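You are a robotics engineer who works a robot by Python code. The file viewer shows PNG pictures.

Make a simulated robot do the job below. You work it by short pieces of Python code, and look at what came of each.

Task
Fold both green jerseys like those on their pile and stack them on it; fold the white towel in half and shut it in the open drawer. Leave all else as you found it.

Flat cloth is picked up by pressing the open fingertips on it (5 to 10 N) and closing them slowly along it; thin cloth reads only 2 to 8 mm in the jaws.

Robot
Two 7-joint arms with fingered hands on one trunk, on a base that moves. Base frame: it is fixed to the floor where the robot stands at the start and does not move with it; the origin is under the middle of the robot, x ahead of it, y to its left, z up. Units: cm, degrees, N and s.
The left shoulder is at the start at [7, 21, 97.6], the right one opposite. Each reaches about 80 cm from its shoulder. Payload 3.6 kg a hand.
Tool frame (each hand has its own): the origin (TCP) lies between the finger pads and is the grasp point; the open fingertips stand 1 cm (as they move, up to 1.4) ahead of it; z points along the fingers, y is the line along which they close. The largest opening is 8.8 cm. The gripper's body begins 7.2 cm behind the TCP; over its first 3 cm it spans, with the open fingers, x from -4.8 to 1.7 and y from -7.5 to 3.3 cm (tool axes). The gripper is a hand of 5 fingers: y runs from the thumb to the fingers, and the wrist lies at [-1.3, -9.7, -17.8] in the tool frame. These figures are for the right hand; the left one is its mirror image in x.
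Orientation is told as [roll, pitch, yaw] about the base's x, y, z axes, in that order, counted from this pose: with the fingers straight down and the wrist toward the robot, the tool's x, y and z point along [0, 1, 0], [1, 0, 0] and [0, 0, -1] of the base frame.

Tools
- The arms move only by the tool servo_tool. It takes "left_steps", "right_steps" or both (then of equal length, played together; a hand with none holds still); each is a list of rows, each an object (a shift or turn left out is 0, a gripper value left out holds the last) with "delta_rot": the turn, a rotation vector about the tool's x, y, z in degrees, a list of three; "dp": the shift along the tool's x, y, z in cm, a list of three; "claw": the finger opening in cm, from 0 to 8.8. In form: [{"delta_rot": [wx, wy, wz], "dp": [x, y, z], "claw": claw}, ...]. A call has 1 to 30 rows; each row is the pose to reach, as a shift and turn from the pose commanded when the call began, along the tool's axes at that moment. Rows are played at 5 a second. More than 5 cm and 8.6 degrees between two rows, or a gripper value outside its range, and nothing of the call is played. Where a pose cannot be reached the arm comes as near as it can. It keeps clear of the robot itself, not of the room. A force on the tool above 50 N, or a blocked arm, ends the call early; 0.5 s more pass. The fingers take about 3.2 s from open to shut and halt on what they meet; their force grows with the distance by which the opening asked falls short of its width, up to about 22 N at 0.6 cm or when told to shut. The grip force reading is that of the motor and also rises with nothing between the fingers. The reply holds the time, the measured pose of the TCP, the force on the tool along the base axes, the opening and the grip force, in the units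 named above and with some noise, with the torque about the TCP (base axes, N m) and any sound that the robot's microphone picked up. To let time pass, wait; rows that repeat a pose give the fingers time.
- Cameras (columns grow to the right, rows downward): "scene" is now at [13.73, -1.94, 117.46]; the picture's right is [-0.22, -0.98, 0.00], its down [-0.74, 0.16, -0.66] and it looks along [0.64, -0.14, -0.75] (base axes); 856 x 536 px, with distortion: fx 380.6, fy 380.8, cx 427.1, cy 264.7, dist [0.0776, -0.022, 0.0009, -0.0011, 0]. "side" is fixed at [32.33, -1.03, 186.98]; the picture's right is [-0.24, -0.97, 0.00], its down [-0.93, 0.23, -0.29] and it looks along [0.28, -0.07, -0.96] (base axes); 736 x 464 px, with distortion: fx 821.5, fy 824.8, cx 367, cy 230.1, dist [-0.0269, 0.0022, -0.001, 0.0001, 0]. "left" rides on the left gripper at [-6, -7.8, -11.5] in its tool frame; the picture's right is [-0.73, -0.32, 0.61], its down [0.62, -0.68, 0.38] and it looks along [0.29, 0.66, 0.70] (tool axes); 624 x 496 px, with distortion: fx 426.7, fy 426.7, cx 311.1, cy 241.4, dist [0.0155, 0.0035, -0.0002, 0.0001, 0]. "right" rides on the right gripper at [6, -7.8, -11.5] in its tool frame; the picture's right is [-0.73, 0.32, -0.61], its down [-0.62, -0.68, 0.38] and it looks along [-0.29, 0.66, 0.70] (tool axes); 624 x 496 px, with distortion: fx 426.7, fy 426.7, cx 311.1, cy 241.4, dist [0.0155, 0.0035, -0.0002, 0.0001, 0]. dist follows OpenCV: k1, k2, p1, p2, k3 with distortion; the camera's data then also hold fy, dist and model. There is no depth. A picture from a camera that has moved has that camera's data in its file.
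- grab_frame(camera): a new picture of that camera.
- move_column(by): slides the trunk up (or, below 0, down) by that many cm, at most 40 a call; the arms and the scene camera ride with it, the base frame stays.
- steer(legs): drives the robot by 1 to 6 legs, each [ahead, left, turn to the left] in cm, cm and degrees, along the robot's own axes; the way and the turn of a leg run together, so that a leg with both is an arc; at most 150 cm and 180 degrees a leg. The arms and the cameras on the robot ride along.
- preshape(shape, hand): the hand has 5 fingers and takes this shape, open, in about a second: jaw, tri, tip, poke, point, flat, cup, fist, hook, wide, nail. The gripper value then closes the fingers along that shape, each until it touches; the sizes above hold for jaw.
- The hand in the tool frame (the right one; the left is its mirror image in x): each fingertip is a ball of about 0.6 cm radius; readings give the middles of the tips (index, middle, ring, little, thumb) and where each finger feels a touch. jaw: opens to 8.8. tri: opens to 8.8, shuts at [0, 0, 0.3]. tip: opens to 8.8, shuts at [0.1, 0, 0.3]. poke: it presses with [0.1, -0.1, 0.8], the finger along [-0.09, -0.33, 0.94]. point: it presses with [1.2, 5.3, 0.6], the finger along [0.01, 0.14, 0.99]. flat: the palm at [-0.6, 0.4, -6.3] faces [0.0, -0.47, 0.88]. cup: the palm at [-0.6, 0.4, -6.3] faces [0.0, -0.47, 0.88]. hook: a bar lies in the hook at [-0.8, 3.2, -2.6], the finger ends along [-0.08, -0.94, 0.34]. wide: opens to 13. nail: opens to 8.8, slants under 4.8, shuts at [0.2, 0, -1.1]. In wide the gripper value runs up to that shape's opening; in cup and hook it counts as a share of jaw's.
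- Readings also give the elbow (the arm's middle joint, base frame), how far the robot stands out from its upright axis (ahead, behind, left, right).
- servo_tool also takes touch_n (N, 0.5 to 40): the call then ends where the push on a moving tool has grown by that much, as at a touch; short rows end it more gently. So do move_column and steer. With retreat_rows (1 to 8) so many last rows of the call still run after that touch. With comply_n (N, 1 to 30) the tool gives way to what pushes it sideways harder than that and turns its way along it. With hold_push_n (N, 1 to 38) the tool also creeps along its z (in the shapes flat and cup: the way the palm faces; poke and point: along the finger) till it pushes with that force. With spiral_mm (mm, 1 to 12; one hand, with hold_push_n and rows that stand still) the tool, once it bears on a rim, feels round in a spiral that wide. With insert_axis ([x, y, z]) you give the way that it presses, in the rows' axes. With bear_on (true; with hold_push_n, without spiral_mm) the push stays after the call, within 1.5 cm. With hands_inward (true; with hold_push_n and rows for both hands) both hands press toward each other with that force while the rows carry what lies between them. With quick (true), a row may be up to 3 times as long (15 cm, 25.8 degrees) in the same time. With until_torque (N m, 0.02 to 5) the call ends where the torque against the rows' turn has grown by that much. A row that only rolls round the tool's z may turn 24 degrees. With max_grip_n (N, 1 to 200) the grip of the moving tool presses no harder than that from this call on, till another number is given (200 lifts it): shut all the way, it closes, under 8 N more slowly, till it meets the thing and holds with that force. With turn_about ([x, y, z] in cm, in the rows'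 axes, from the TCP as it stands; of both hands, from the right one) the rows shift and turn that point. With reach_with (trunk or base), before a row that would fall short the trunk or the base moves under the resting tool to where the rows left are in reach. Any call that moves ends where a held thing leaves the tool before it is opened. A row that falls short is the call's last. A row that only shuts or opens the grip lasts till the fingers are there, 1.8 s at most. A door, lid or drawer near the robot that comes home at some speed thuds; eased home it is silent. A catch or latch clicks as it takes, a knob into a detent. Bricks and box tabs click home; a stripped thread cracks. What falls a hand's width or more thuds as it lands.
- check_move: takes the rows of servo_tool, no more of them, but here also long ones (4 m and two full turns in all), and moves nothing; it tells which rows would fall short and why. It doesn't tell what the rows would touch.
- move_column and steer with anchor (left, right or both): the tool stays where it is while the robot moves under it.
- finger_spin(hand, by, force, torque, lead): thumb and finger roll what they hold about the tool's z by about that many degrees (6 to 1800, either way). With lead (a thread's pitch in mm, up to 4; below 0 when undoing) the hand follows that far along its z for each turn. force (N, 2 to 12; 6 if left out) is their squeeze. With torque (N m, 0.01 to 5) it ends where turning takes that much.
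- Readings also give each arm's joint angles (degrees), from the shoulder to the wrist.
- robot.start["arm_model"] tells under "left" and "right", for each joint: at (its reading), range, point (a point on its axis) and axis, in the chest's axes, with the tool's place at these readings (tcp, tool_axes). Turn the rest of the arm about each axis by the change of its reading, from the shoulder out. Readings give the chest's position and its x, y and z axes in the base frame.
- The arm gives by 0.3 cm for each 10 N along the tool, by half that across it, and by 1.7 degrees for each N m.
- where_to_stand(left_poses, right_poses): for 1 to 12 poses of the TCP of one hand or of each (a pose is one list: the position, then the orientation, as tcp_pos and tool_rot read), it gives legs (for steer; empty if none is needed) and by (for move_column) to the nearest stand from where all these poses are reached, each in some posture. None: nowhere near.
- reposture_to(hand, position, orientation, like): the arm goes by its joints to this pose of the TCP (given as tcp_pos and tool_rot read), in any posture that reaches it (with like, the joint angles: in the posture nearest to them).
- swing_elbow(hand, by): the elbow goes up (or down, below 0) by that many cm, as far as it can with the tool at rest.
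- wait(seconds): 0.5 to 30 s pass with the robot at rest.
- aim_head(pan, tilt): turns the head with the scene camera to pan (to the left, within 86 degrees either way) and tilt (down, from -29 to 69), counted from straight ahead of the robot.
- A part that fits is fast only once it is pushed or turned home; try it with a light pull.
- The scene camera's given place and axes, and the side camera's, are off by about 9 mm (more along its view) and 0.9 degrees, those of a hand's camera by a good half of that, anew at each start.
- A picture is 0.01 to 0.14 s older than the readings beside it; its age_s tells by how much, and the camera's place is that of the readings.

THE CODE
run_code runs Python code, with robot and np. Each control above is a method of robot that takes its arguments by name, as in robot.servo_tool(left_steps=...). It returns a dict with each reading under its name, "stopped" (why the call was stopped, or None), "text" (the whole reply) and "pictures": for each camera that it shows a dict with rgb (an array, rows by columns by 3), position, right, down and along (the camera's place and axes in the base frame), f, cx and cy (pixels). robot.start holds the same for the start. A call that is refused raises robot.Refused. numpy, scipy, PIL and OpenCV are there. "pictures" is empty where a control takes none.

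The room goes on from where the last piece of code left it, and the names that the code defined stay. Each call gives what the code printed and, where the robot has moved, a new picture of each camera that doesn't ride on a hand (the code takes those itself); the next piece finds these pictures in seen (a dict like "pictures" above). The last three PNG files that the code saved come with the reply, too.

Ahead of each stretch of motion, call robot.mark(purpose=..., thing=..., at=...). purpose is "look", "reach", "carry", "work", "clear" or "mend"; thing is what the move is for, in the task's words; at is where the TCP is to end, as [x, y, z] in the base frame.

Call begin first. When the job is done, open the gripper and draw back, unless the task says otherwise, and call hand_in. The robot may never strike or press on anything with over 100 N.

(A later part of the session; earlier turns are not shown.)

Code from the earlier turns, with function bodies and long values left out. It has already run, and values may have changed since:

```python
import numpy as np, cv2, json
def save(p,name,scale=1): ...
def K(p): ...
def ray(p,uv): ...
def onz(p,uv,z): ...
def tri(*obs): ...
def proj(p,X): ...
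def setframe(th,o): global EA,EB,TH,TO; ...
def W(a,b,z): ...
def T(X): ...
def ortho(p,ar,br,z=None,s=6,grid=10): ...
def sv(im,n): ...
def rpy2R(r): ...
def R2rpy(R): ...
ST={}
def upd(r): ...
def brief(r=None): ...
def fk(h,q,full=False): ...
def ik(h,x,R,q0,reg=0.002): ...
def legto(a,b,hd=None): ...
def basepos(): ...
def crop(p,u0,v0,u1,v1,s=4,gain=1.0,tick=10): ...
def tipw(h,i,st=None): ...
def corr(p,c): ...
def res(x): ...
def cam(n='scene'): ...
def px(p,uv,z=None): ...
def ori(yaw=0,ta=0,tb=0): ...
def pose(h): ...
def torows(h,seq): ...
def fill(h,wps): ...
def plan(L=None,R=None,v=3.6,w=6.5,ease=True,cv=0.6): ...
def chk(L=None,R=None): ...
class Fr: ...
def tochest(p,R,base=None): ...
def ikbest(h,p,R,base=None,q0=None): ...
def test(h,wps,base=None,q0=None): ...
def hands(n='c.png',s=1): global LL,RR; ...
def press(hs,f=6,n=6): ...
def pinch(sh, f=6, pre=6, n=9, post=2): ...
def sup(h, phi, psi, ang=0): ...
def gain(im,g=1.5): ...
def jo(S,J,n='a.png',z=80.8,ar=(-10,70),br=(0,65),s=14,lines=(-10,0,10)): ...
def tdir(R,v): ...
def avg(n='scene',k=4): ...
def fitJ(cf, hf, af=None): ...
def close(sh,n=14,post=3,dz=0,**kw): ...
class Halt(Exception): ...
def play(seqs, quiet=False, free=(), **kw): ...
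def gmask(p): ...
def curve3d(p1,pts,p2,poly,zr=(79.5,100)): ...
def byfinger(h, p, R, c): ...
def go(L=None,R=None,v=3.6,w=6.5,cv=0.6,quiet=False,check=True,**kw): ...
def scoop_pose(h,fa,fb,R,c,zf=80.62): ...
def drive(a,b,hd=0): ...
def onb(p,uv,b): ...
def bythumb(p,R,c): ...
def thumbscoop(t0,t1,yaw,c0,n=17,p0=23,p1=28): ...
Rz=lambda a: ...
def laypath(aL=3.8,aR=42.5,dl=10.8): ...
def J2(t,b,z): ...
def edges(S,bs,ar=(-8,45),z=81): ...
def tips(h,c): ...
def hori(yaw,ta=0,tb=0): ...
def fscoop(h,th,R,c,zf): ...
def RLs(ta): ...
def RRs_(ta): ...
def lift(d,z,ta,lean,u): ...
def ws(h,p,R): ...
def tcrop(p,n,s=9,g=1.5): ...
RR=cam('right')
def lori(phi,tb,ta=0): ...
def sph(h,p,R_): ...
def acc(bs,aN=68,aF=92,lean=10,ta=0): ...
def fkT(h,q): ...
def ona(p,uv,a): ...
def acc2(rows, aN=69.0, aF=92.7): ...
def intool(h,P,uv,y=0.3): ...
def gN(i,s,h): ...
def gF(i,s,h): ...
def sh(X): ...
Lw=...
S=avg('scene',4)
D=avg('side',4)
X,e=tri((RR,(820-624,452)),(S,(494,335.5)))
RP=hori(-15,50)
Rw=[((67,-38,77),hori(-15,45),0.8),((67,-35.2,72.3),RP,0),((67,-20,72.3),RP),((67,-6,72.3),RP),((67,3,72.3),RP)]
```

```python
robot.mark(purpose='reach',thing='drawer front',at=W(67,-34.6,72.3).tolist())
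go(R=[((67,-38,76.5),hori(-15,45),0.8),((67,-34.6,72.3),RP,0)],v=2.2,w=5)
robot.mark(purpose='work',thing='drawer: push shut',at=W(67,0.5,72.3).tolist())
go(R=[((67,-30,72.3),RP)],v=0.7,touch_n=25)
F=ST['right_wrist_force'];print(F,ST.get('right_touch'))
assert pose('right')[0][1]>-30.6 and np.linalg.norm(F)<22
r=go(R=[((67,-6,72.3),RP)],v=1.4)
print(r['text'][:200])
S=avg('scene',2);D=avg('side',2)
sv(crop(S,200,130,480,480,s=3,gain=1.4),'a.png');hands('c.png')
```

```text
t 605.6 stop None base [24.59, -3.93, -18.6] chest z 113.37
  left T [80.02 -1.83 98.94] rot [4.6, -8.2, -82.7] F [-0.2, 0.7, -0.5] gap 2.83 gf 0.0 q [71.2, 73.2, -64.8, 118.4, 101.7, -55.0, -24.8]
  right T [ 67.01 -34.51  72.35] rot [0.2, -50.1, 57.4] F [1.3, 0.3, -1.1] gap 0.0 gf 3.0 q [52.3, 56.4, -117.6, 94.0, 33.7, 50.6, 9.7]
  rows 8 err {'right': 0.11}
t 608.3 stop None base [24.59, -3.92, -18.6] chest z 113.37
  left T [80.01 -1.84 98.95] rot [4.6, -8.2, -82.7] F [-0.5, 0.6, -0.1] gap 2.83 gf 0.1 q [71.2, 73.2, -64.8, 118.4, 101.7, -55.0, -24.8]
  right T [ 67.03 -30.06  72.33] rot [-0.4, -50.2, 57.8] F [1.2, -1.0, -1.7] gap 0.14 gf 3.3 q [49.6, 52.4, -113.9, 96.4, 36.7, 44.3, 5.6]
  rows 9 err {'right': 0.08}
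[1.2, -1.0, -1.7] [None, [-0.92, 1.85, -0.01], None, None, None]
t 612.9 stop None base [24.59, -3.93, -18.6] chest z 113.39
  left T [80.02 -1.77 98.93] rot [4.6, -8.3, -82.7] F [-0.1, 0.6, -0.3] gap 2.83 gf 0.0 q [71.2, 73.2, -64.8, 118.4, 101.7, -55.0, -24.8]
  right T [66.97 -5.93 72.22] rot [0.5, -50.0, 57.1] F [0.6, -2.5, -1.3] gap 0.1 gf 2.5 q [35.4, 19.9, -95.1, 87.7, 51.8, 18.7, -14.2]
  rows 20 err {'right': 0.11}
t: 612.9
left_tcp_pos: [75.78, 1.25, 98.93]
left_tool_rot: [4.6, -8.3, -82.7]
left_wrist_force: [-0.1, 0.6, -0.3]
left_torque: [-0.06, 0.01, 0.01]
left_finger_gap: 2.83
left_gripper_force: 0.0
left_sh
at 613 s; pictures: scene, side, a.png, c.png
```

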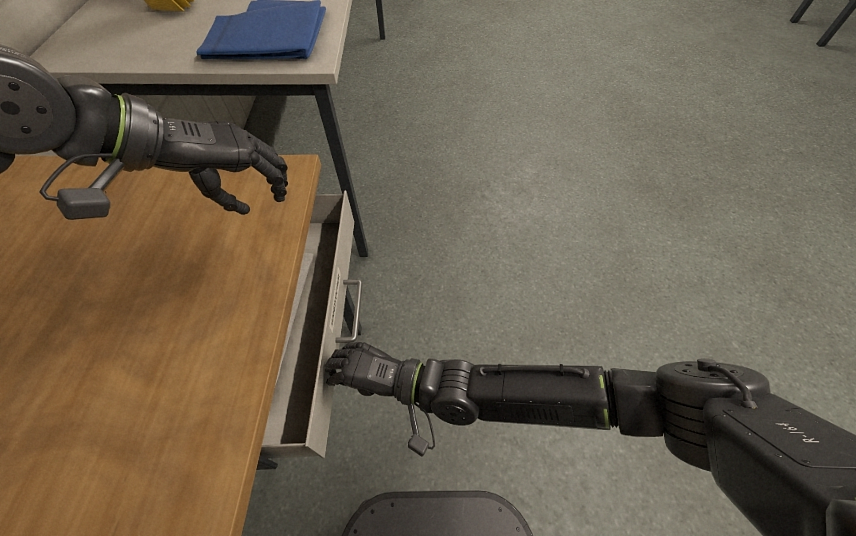

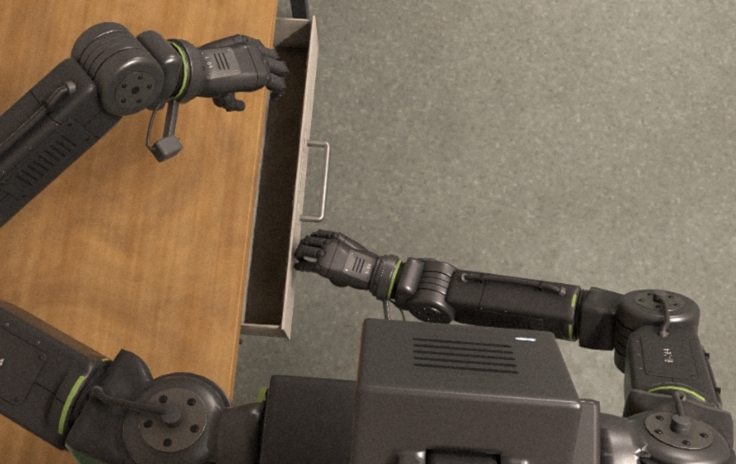

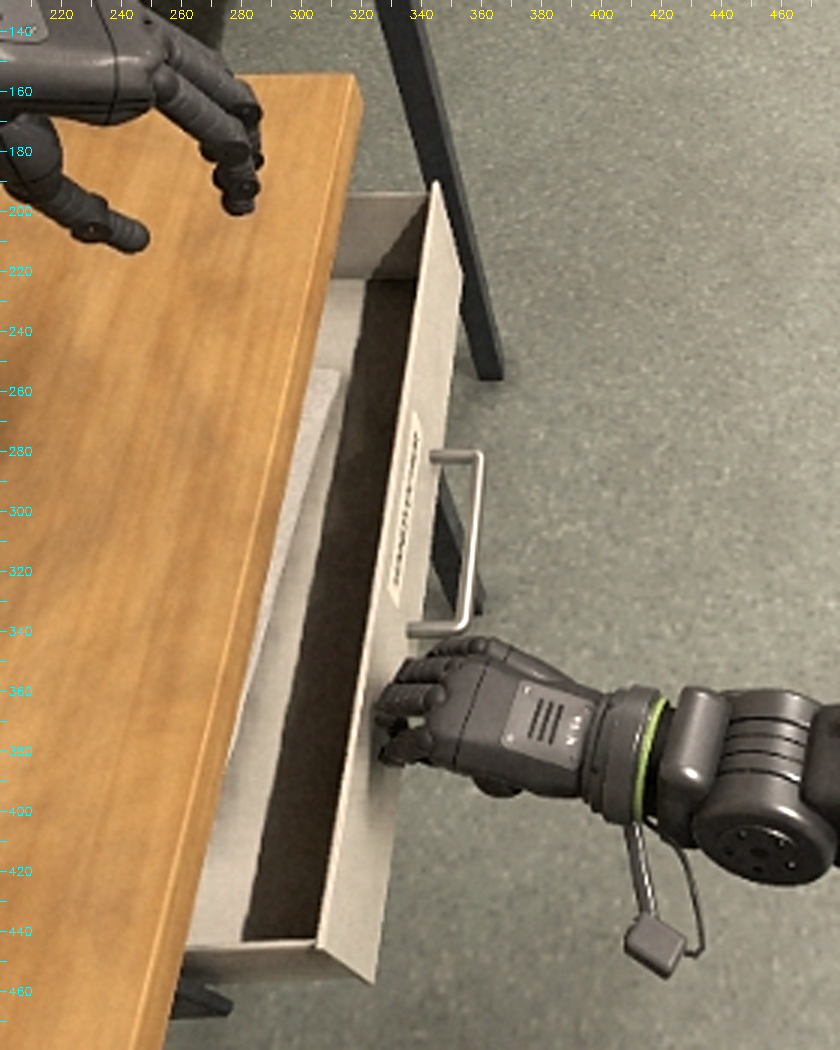

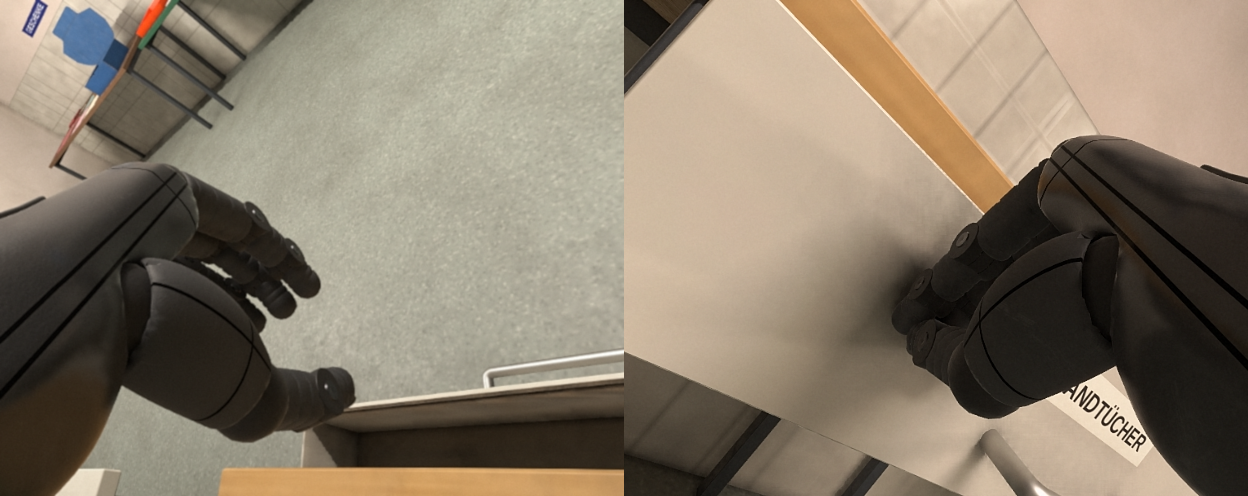

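```python
r=go(R=[((67,4,72.0),RP)],v=0.4,touch_n=7)
print(r['text'])
S=avg('scene',2);D=avg('side',2)
sv(crop(S,200,130,480,480,s=3,gain=1.4),'a.png');hands('c.png')
```

```text
t 617.2 stop stopped in row 19 (right hand): the force on the tool changed by as much as was asked; the commanded pose now lies on the row's line, as far along as the tool got base [24.6, -3.92, -18.6] chest z 113.34
  left T [80.02 -1.76 98.92] rot [4.6, -8.3, -82.7] F [0.1, 0.8, -0.3] gap 2.83 gf 0.1 q [71.3, 73.2, -64.8, 118.4, 101.7, -55.1, -24.8]
  right T [67.06  0.11 72.11] rot [-0.2, -50.1, 57.6] F [0.7, -4.3, -1.7] gap 0.31 gf 2.9 q [34.1, 9.5, -93.5, 79.1, 54.0, 16.8, -17.7]
Traceback (most recent call last):
  File "code180", line 1, in <module>
    r=go(R=[((67,4,72.0),RP)],v=0.4,touch_n=7)
  File "code49", line 8, in go
    return play(seqs,quiet,**kw)
  File "code35", line 23, in play
    brief();raise Halt(str(st)+str(err))
            ^^^^^^^^^^^^^^^^^^^^^^^^^^^^
Halt: stopped in row 19 (right hand): the force on the tool changed by as much as was asked; the commanded pose now lies on the row's line, as far along as the tool got{'right': 3.89}
at 617 s; pictures: scene, side
```

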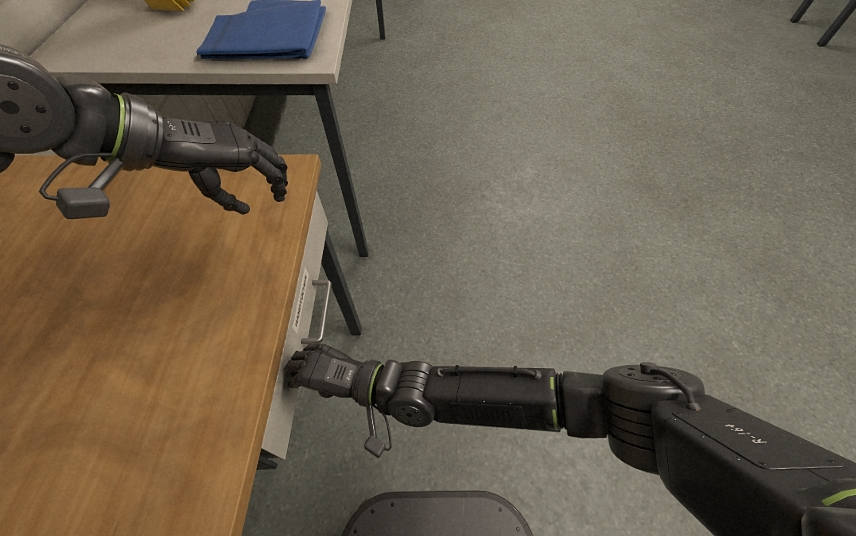

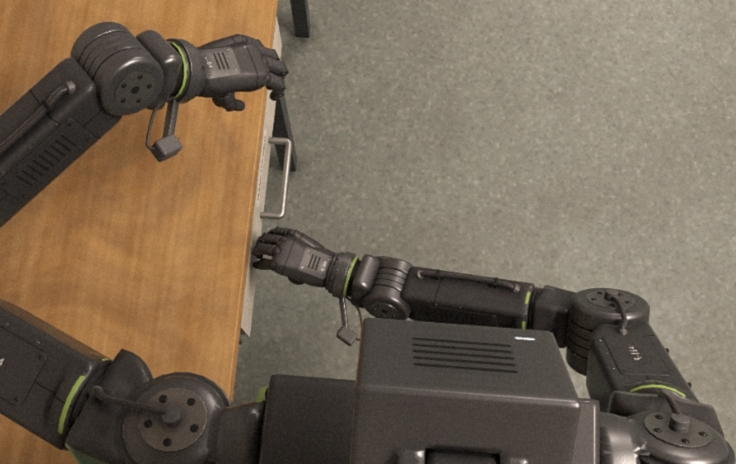

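```python
print(ST['text'])
S=avg('scene',3);D=avg('side',3);RR=avg('right',2)
sv(crop(S,230,150,420,480,s=3,gain=1.4),'a.png');sv(cv2.resize(gain(RR['rgb'],1.1),None,fx=1.6,fy=1.6),'b.png');sv(crop(D,220,100,340,350,s=4,gain=1.2),'c.png')
print('handle then',px(D,(503,156),71),px(D,(501,230.5),71),'now',px(D,(290,141),71),px(D,(281.5,215.5),71))
```

```text
t: 617.2
left_tcp_pos: [75.79, 1.26, 98.92]
left_tool_rot: [4.6, -8.3, -82.7]
left_wrist_force: [0.1, 0.8, -0.3]
left_torque: [-0.1, 0.03, 0.0]
left_finger_gap: 2.83
left_gripper_force: 0.1
left_shape: jaw
left_fingertips: [[-0.49, 2.08, 0.26], [0.97, 2.12, 0.44], [2.28, 2.16, 0.0], [3.61, 2.28, -1.07], [-0.05, -2.12, 0.28]]
left_joint angles: [71.3, 73.2, -64.8, 118.4, 101.7, -55.1, -24.8]
left_elbow: [57.9, 37.5, 110.9]
right_tcp_pos: [63.99, 6.94, 72.11]
right_tool_rot: [-0.2, -50.1, 57.6]
right_wrist_force: [0.7, -4.3, -1.7]
right_torque: [0.17, -0.01, 0.12]
right_finger_gap: 0.31
right_gripper_force: 2.9
right_shape: jaw
right_fingertips: [[0.49, -0.36, 0.11], [-0.93, -0.07, 0.19], [-2.26, 0.25, 0.06], [-3.52, 0.5, -1.05], [-0.34, -1.21, 0.06]]
right_touch: [[0.76, -0.39, 0.63], [-0.87, 1.49, -0.05], -, -, -]
right_joint angles: [34.1, 9.5, -93.5, 79.1, 54.0, 16.8, -17.7]
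right_elbow: [40.4, -33.5, 87.8]
right joints allow a turn about the tool's z of: [40.0, -120.0]
trunk travel left (down, up): [-66.9, 27.1]
robot x, y, heading: [24.6, -3.92, -18.6]
stands out: [52.0, 27.0, 57.0, 29.0]
chest position: [25.18, -3.84, 113.34]
chest axes: [[0.9483, -0.3173, -0.0022], [0.3173, 0.9483, -0.0007], [0.0023, 0.0, 1.0]]
head pan, tilt: [0.1, 55.1]
heard: thud
stopped in row 19 (right hand): the force on the tool changed by as much as was asked; the commanded pose now lies on the row's line, as far along as the tool got
handle then [ 85.85 -35.13  71.  ] [ 74.14 -35.02  71.  ] now [86.23 -2.8  71.  ] [74.4  -2.59 71.  ]
at 617 s; pictures: a.png, b.png, c.png
```

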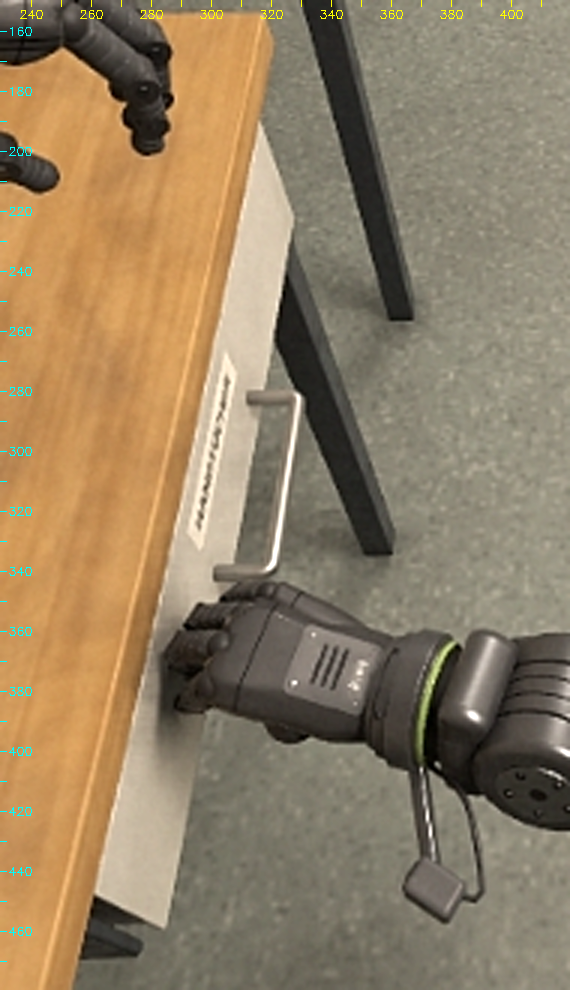

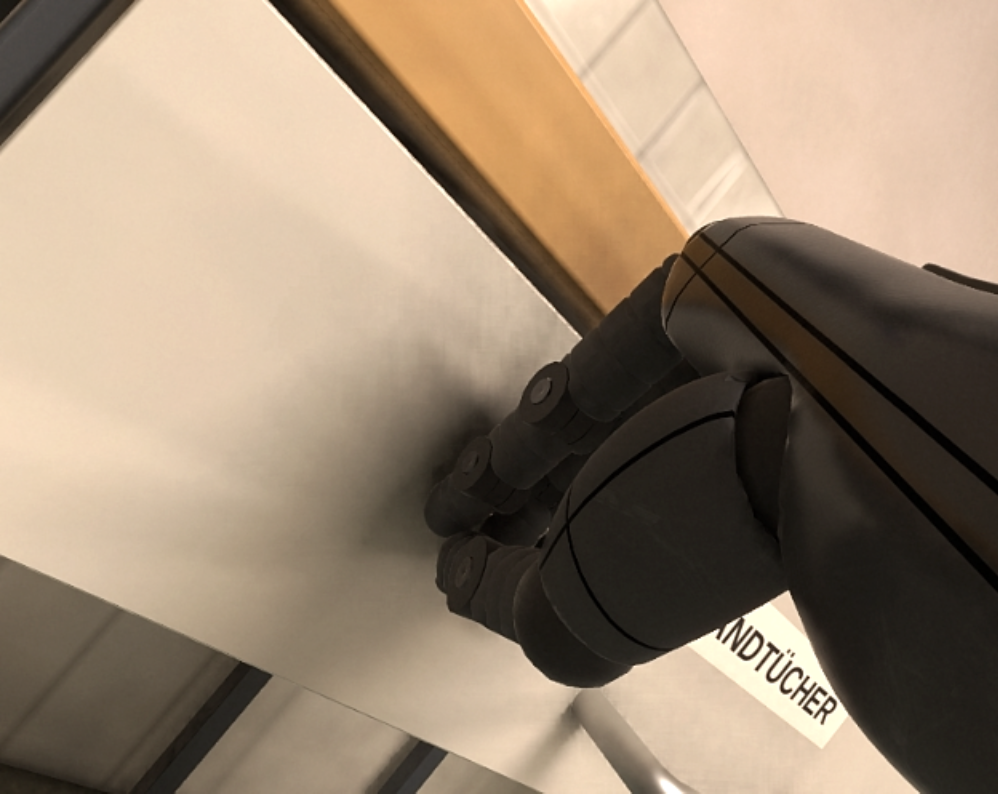

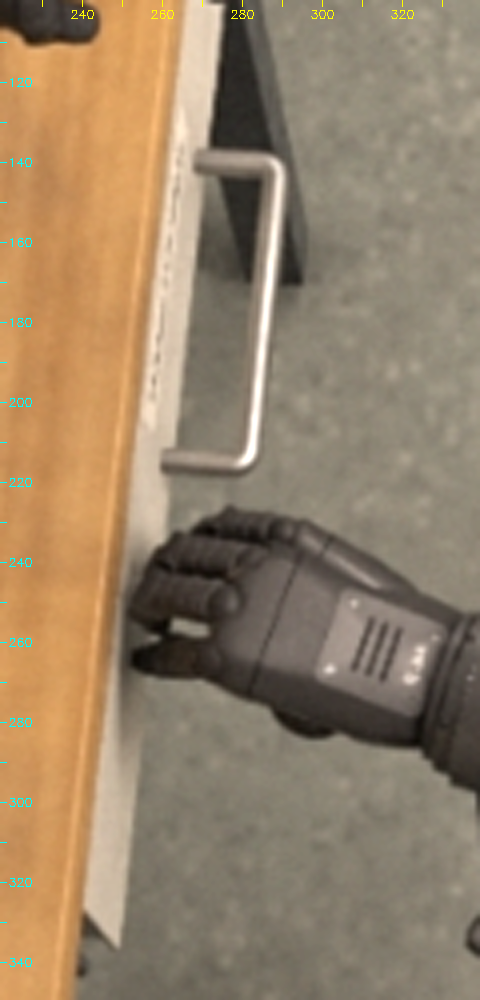

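```python
robot.mark(purpose='clear',thing='drawer',at=W(65,-24,88).tolist())
pl,Rl=pose('left')
go(L=[(pl+[-1,-.5,.5],Rl,3.4),(pl+[-5,-2,3],Rl,7)],R=[((66.8,-5,72.6),RP,0.6),((65,-24,88),hori(-15,42),7)],v=2.6,w=5,cv=.6,free=('left','right'))
upd(robot.wait(seconds=1))
S=avg('scene',2);D=avg('side',3)
sv(crop(D,220,100,340,350,s=4,gain=1.2),'a.png');hands('c.png')
print(ST['text'])
```

```text
t 620.8 stop None base [24.59, -3.93, -18.6] chest z 113.34
  left T [ 75.04  -3.82 101.91] rot [4.7, -8.2, -82.7] F [0.2, 0.4, -0.2] gap 7.08 gf 0.0 q [73.8, 77.3, -61.9, 129.8, 100.9, -56.5, -14.4]
  right T [ 65.   -23.9   88.04] rot [0.1, -42.0, 57.3] F [1.1, 0.8, -1.9] gap 6.91 gf 0.1 q [48.3, 63.1, -89.1, 135.0, 57.1, 0.5, -6.7]
  rows 15 err {'left': 0.07, 'right': 0.11}
t: 621.8
left_tcp_pos: [70.4, 0.79, 101.9]
left_tool_rot: [4.6, -8.2, -82.7]
left_wrist_force: [0.7, 0.6, -0.2]
left_mean force: [0.47, 0.67, -0.19]
left_torque: [-0.06, 0.09, -0.06]
left_finger_gap: 7.08
left_gripper_force: 0.1
left_shape: jaw
left_fingertips: [[-0.47, 3.98, 0.26], [1.04, 4.2, 0.3], [2.31, 4.15, 0.0], [3.56, 4.01, -1.24], [0.11, -4.21, 0.3]]
left_joint angles: [73.8, 77.3, -61.9, 129.8, 100.9, -56.5, -14.4]
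left_elbow: [56.4, 38.8, 112.1]
right_tcp_pos: [54.8, -15.31, 88.05]
right_tool_rot: [0.1, -42.1, 57.3]
right_wrist_force: [1.2, 1.3, -1.7]
right_mean force: [1.04, 1.11, -1.65]
right_torque: [0.14, -0.02, 0.09]
right_finger_gap: 6.91
right_gripper_force: 0.1
right_shape: jaw
right_fingertips: [[0.47, 4.1, 0.35], [-1.03, 4.11, 0.3], [-2.31, 4.1, 0.15], [-3.64, 4.2, -1.34], [-0.02, -4.13, 0.21]]
right_joint angles: [48.4, 63.0, -89.3, 135.0, 57.1, 0.6, -6.7]
right_elbow: [28.4, -54.6, 102.4]
trunk travel left (down, up): [-66.9, 27.1]
robot x, y, heading: [24.59, -3.93, -18.6]
stands out: [47.0, 27.0, 57.0, 53.0]
chest position: [25.12, -3.88, 113.34]
chest axes: [[0.9482, -0.3175, -0.0018], [0.3175, 0.9482, -0.0003], [0.0018, -0.0003, 1.0]]
head pan, tilt: [0.1, 55.1]
at 622 s; pictures: scene, side, a.png, c.png
```

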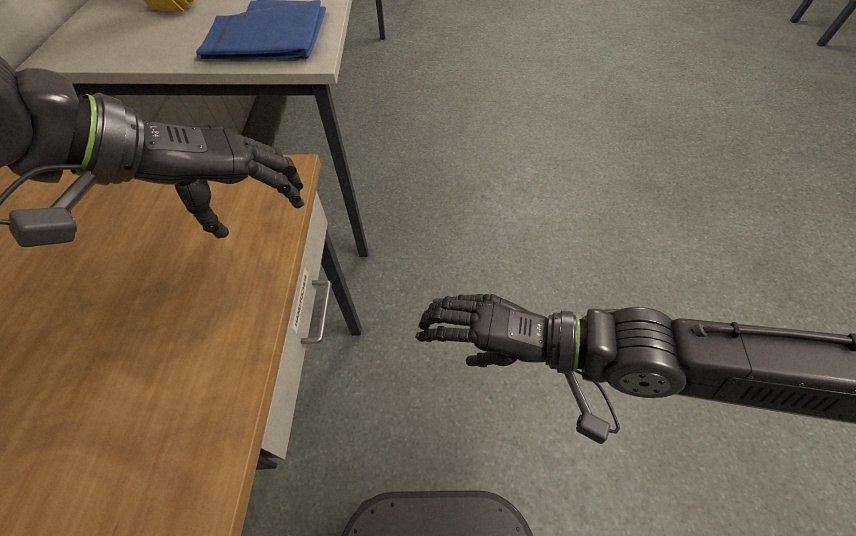

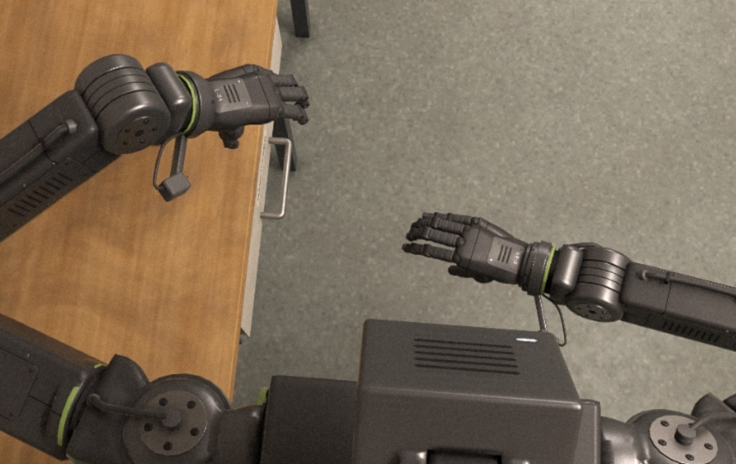

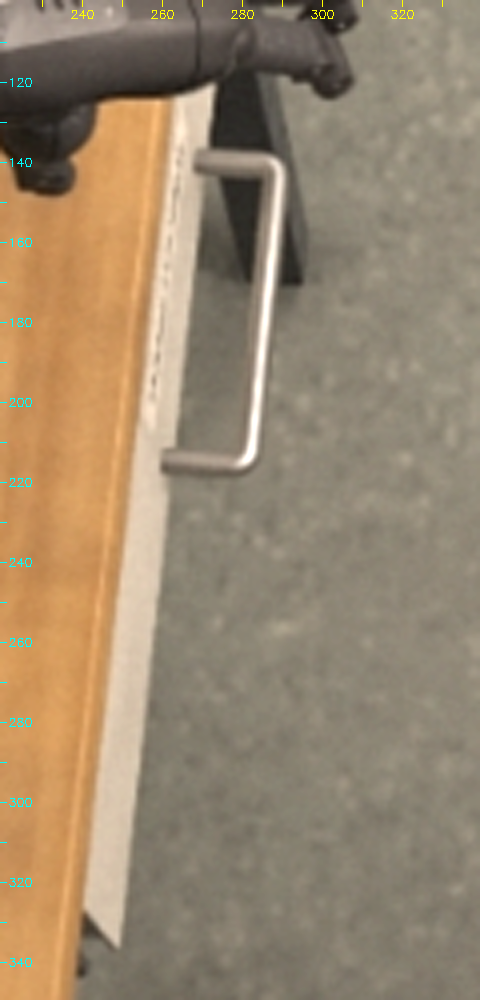

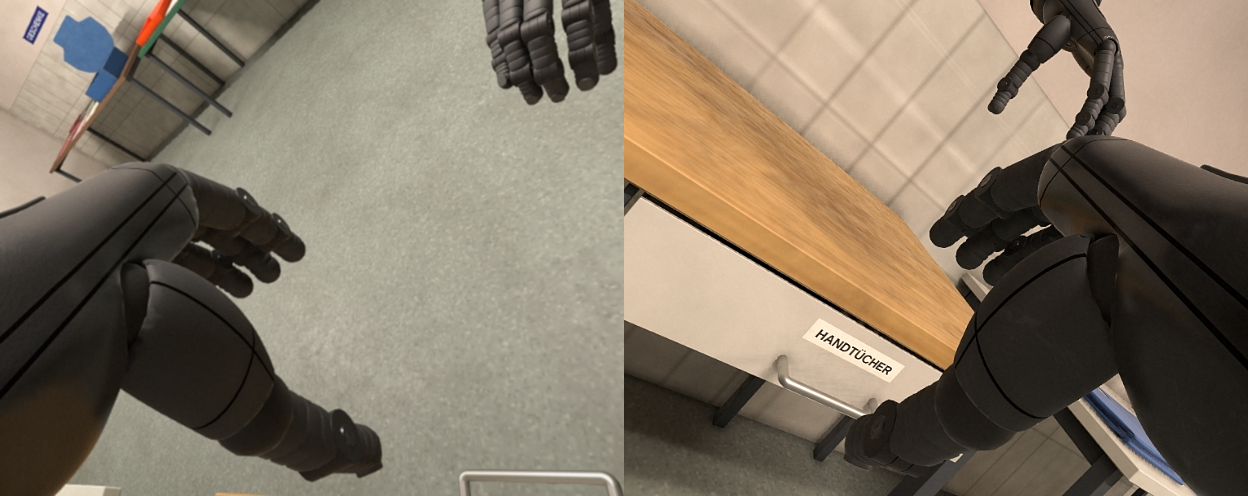

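Request:
hand_in()

```text
Handed in.
```

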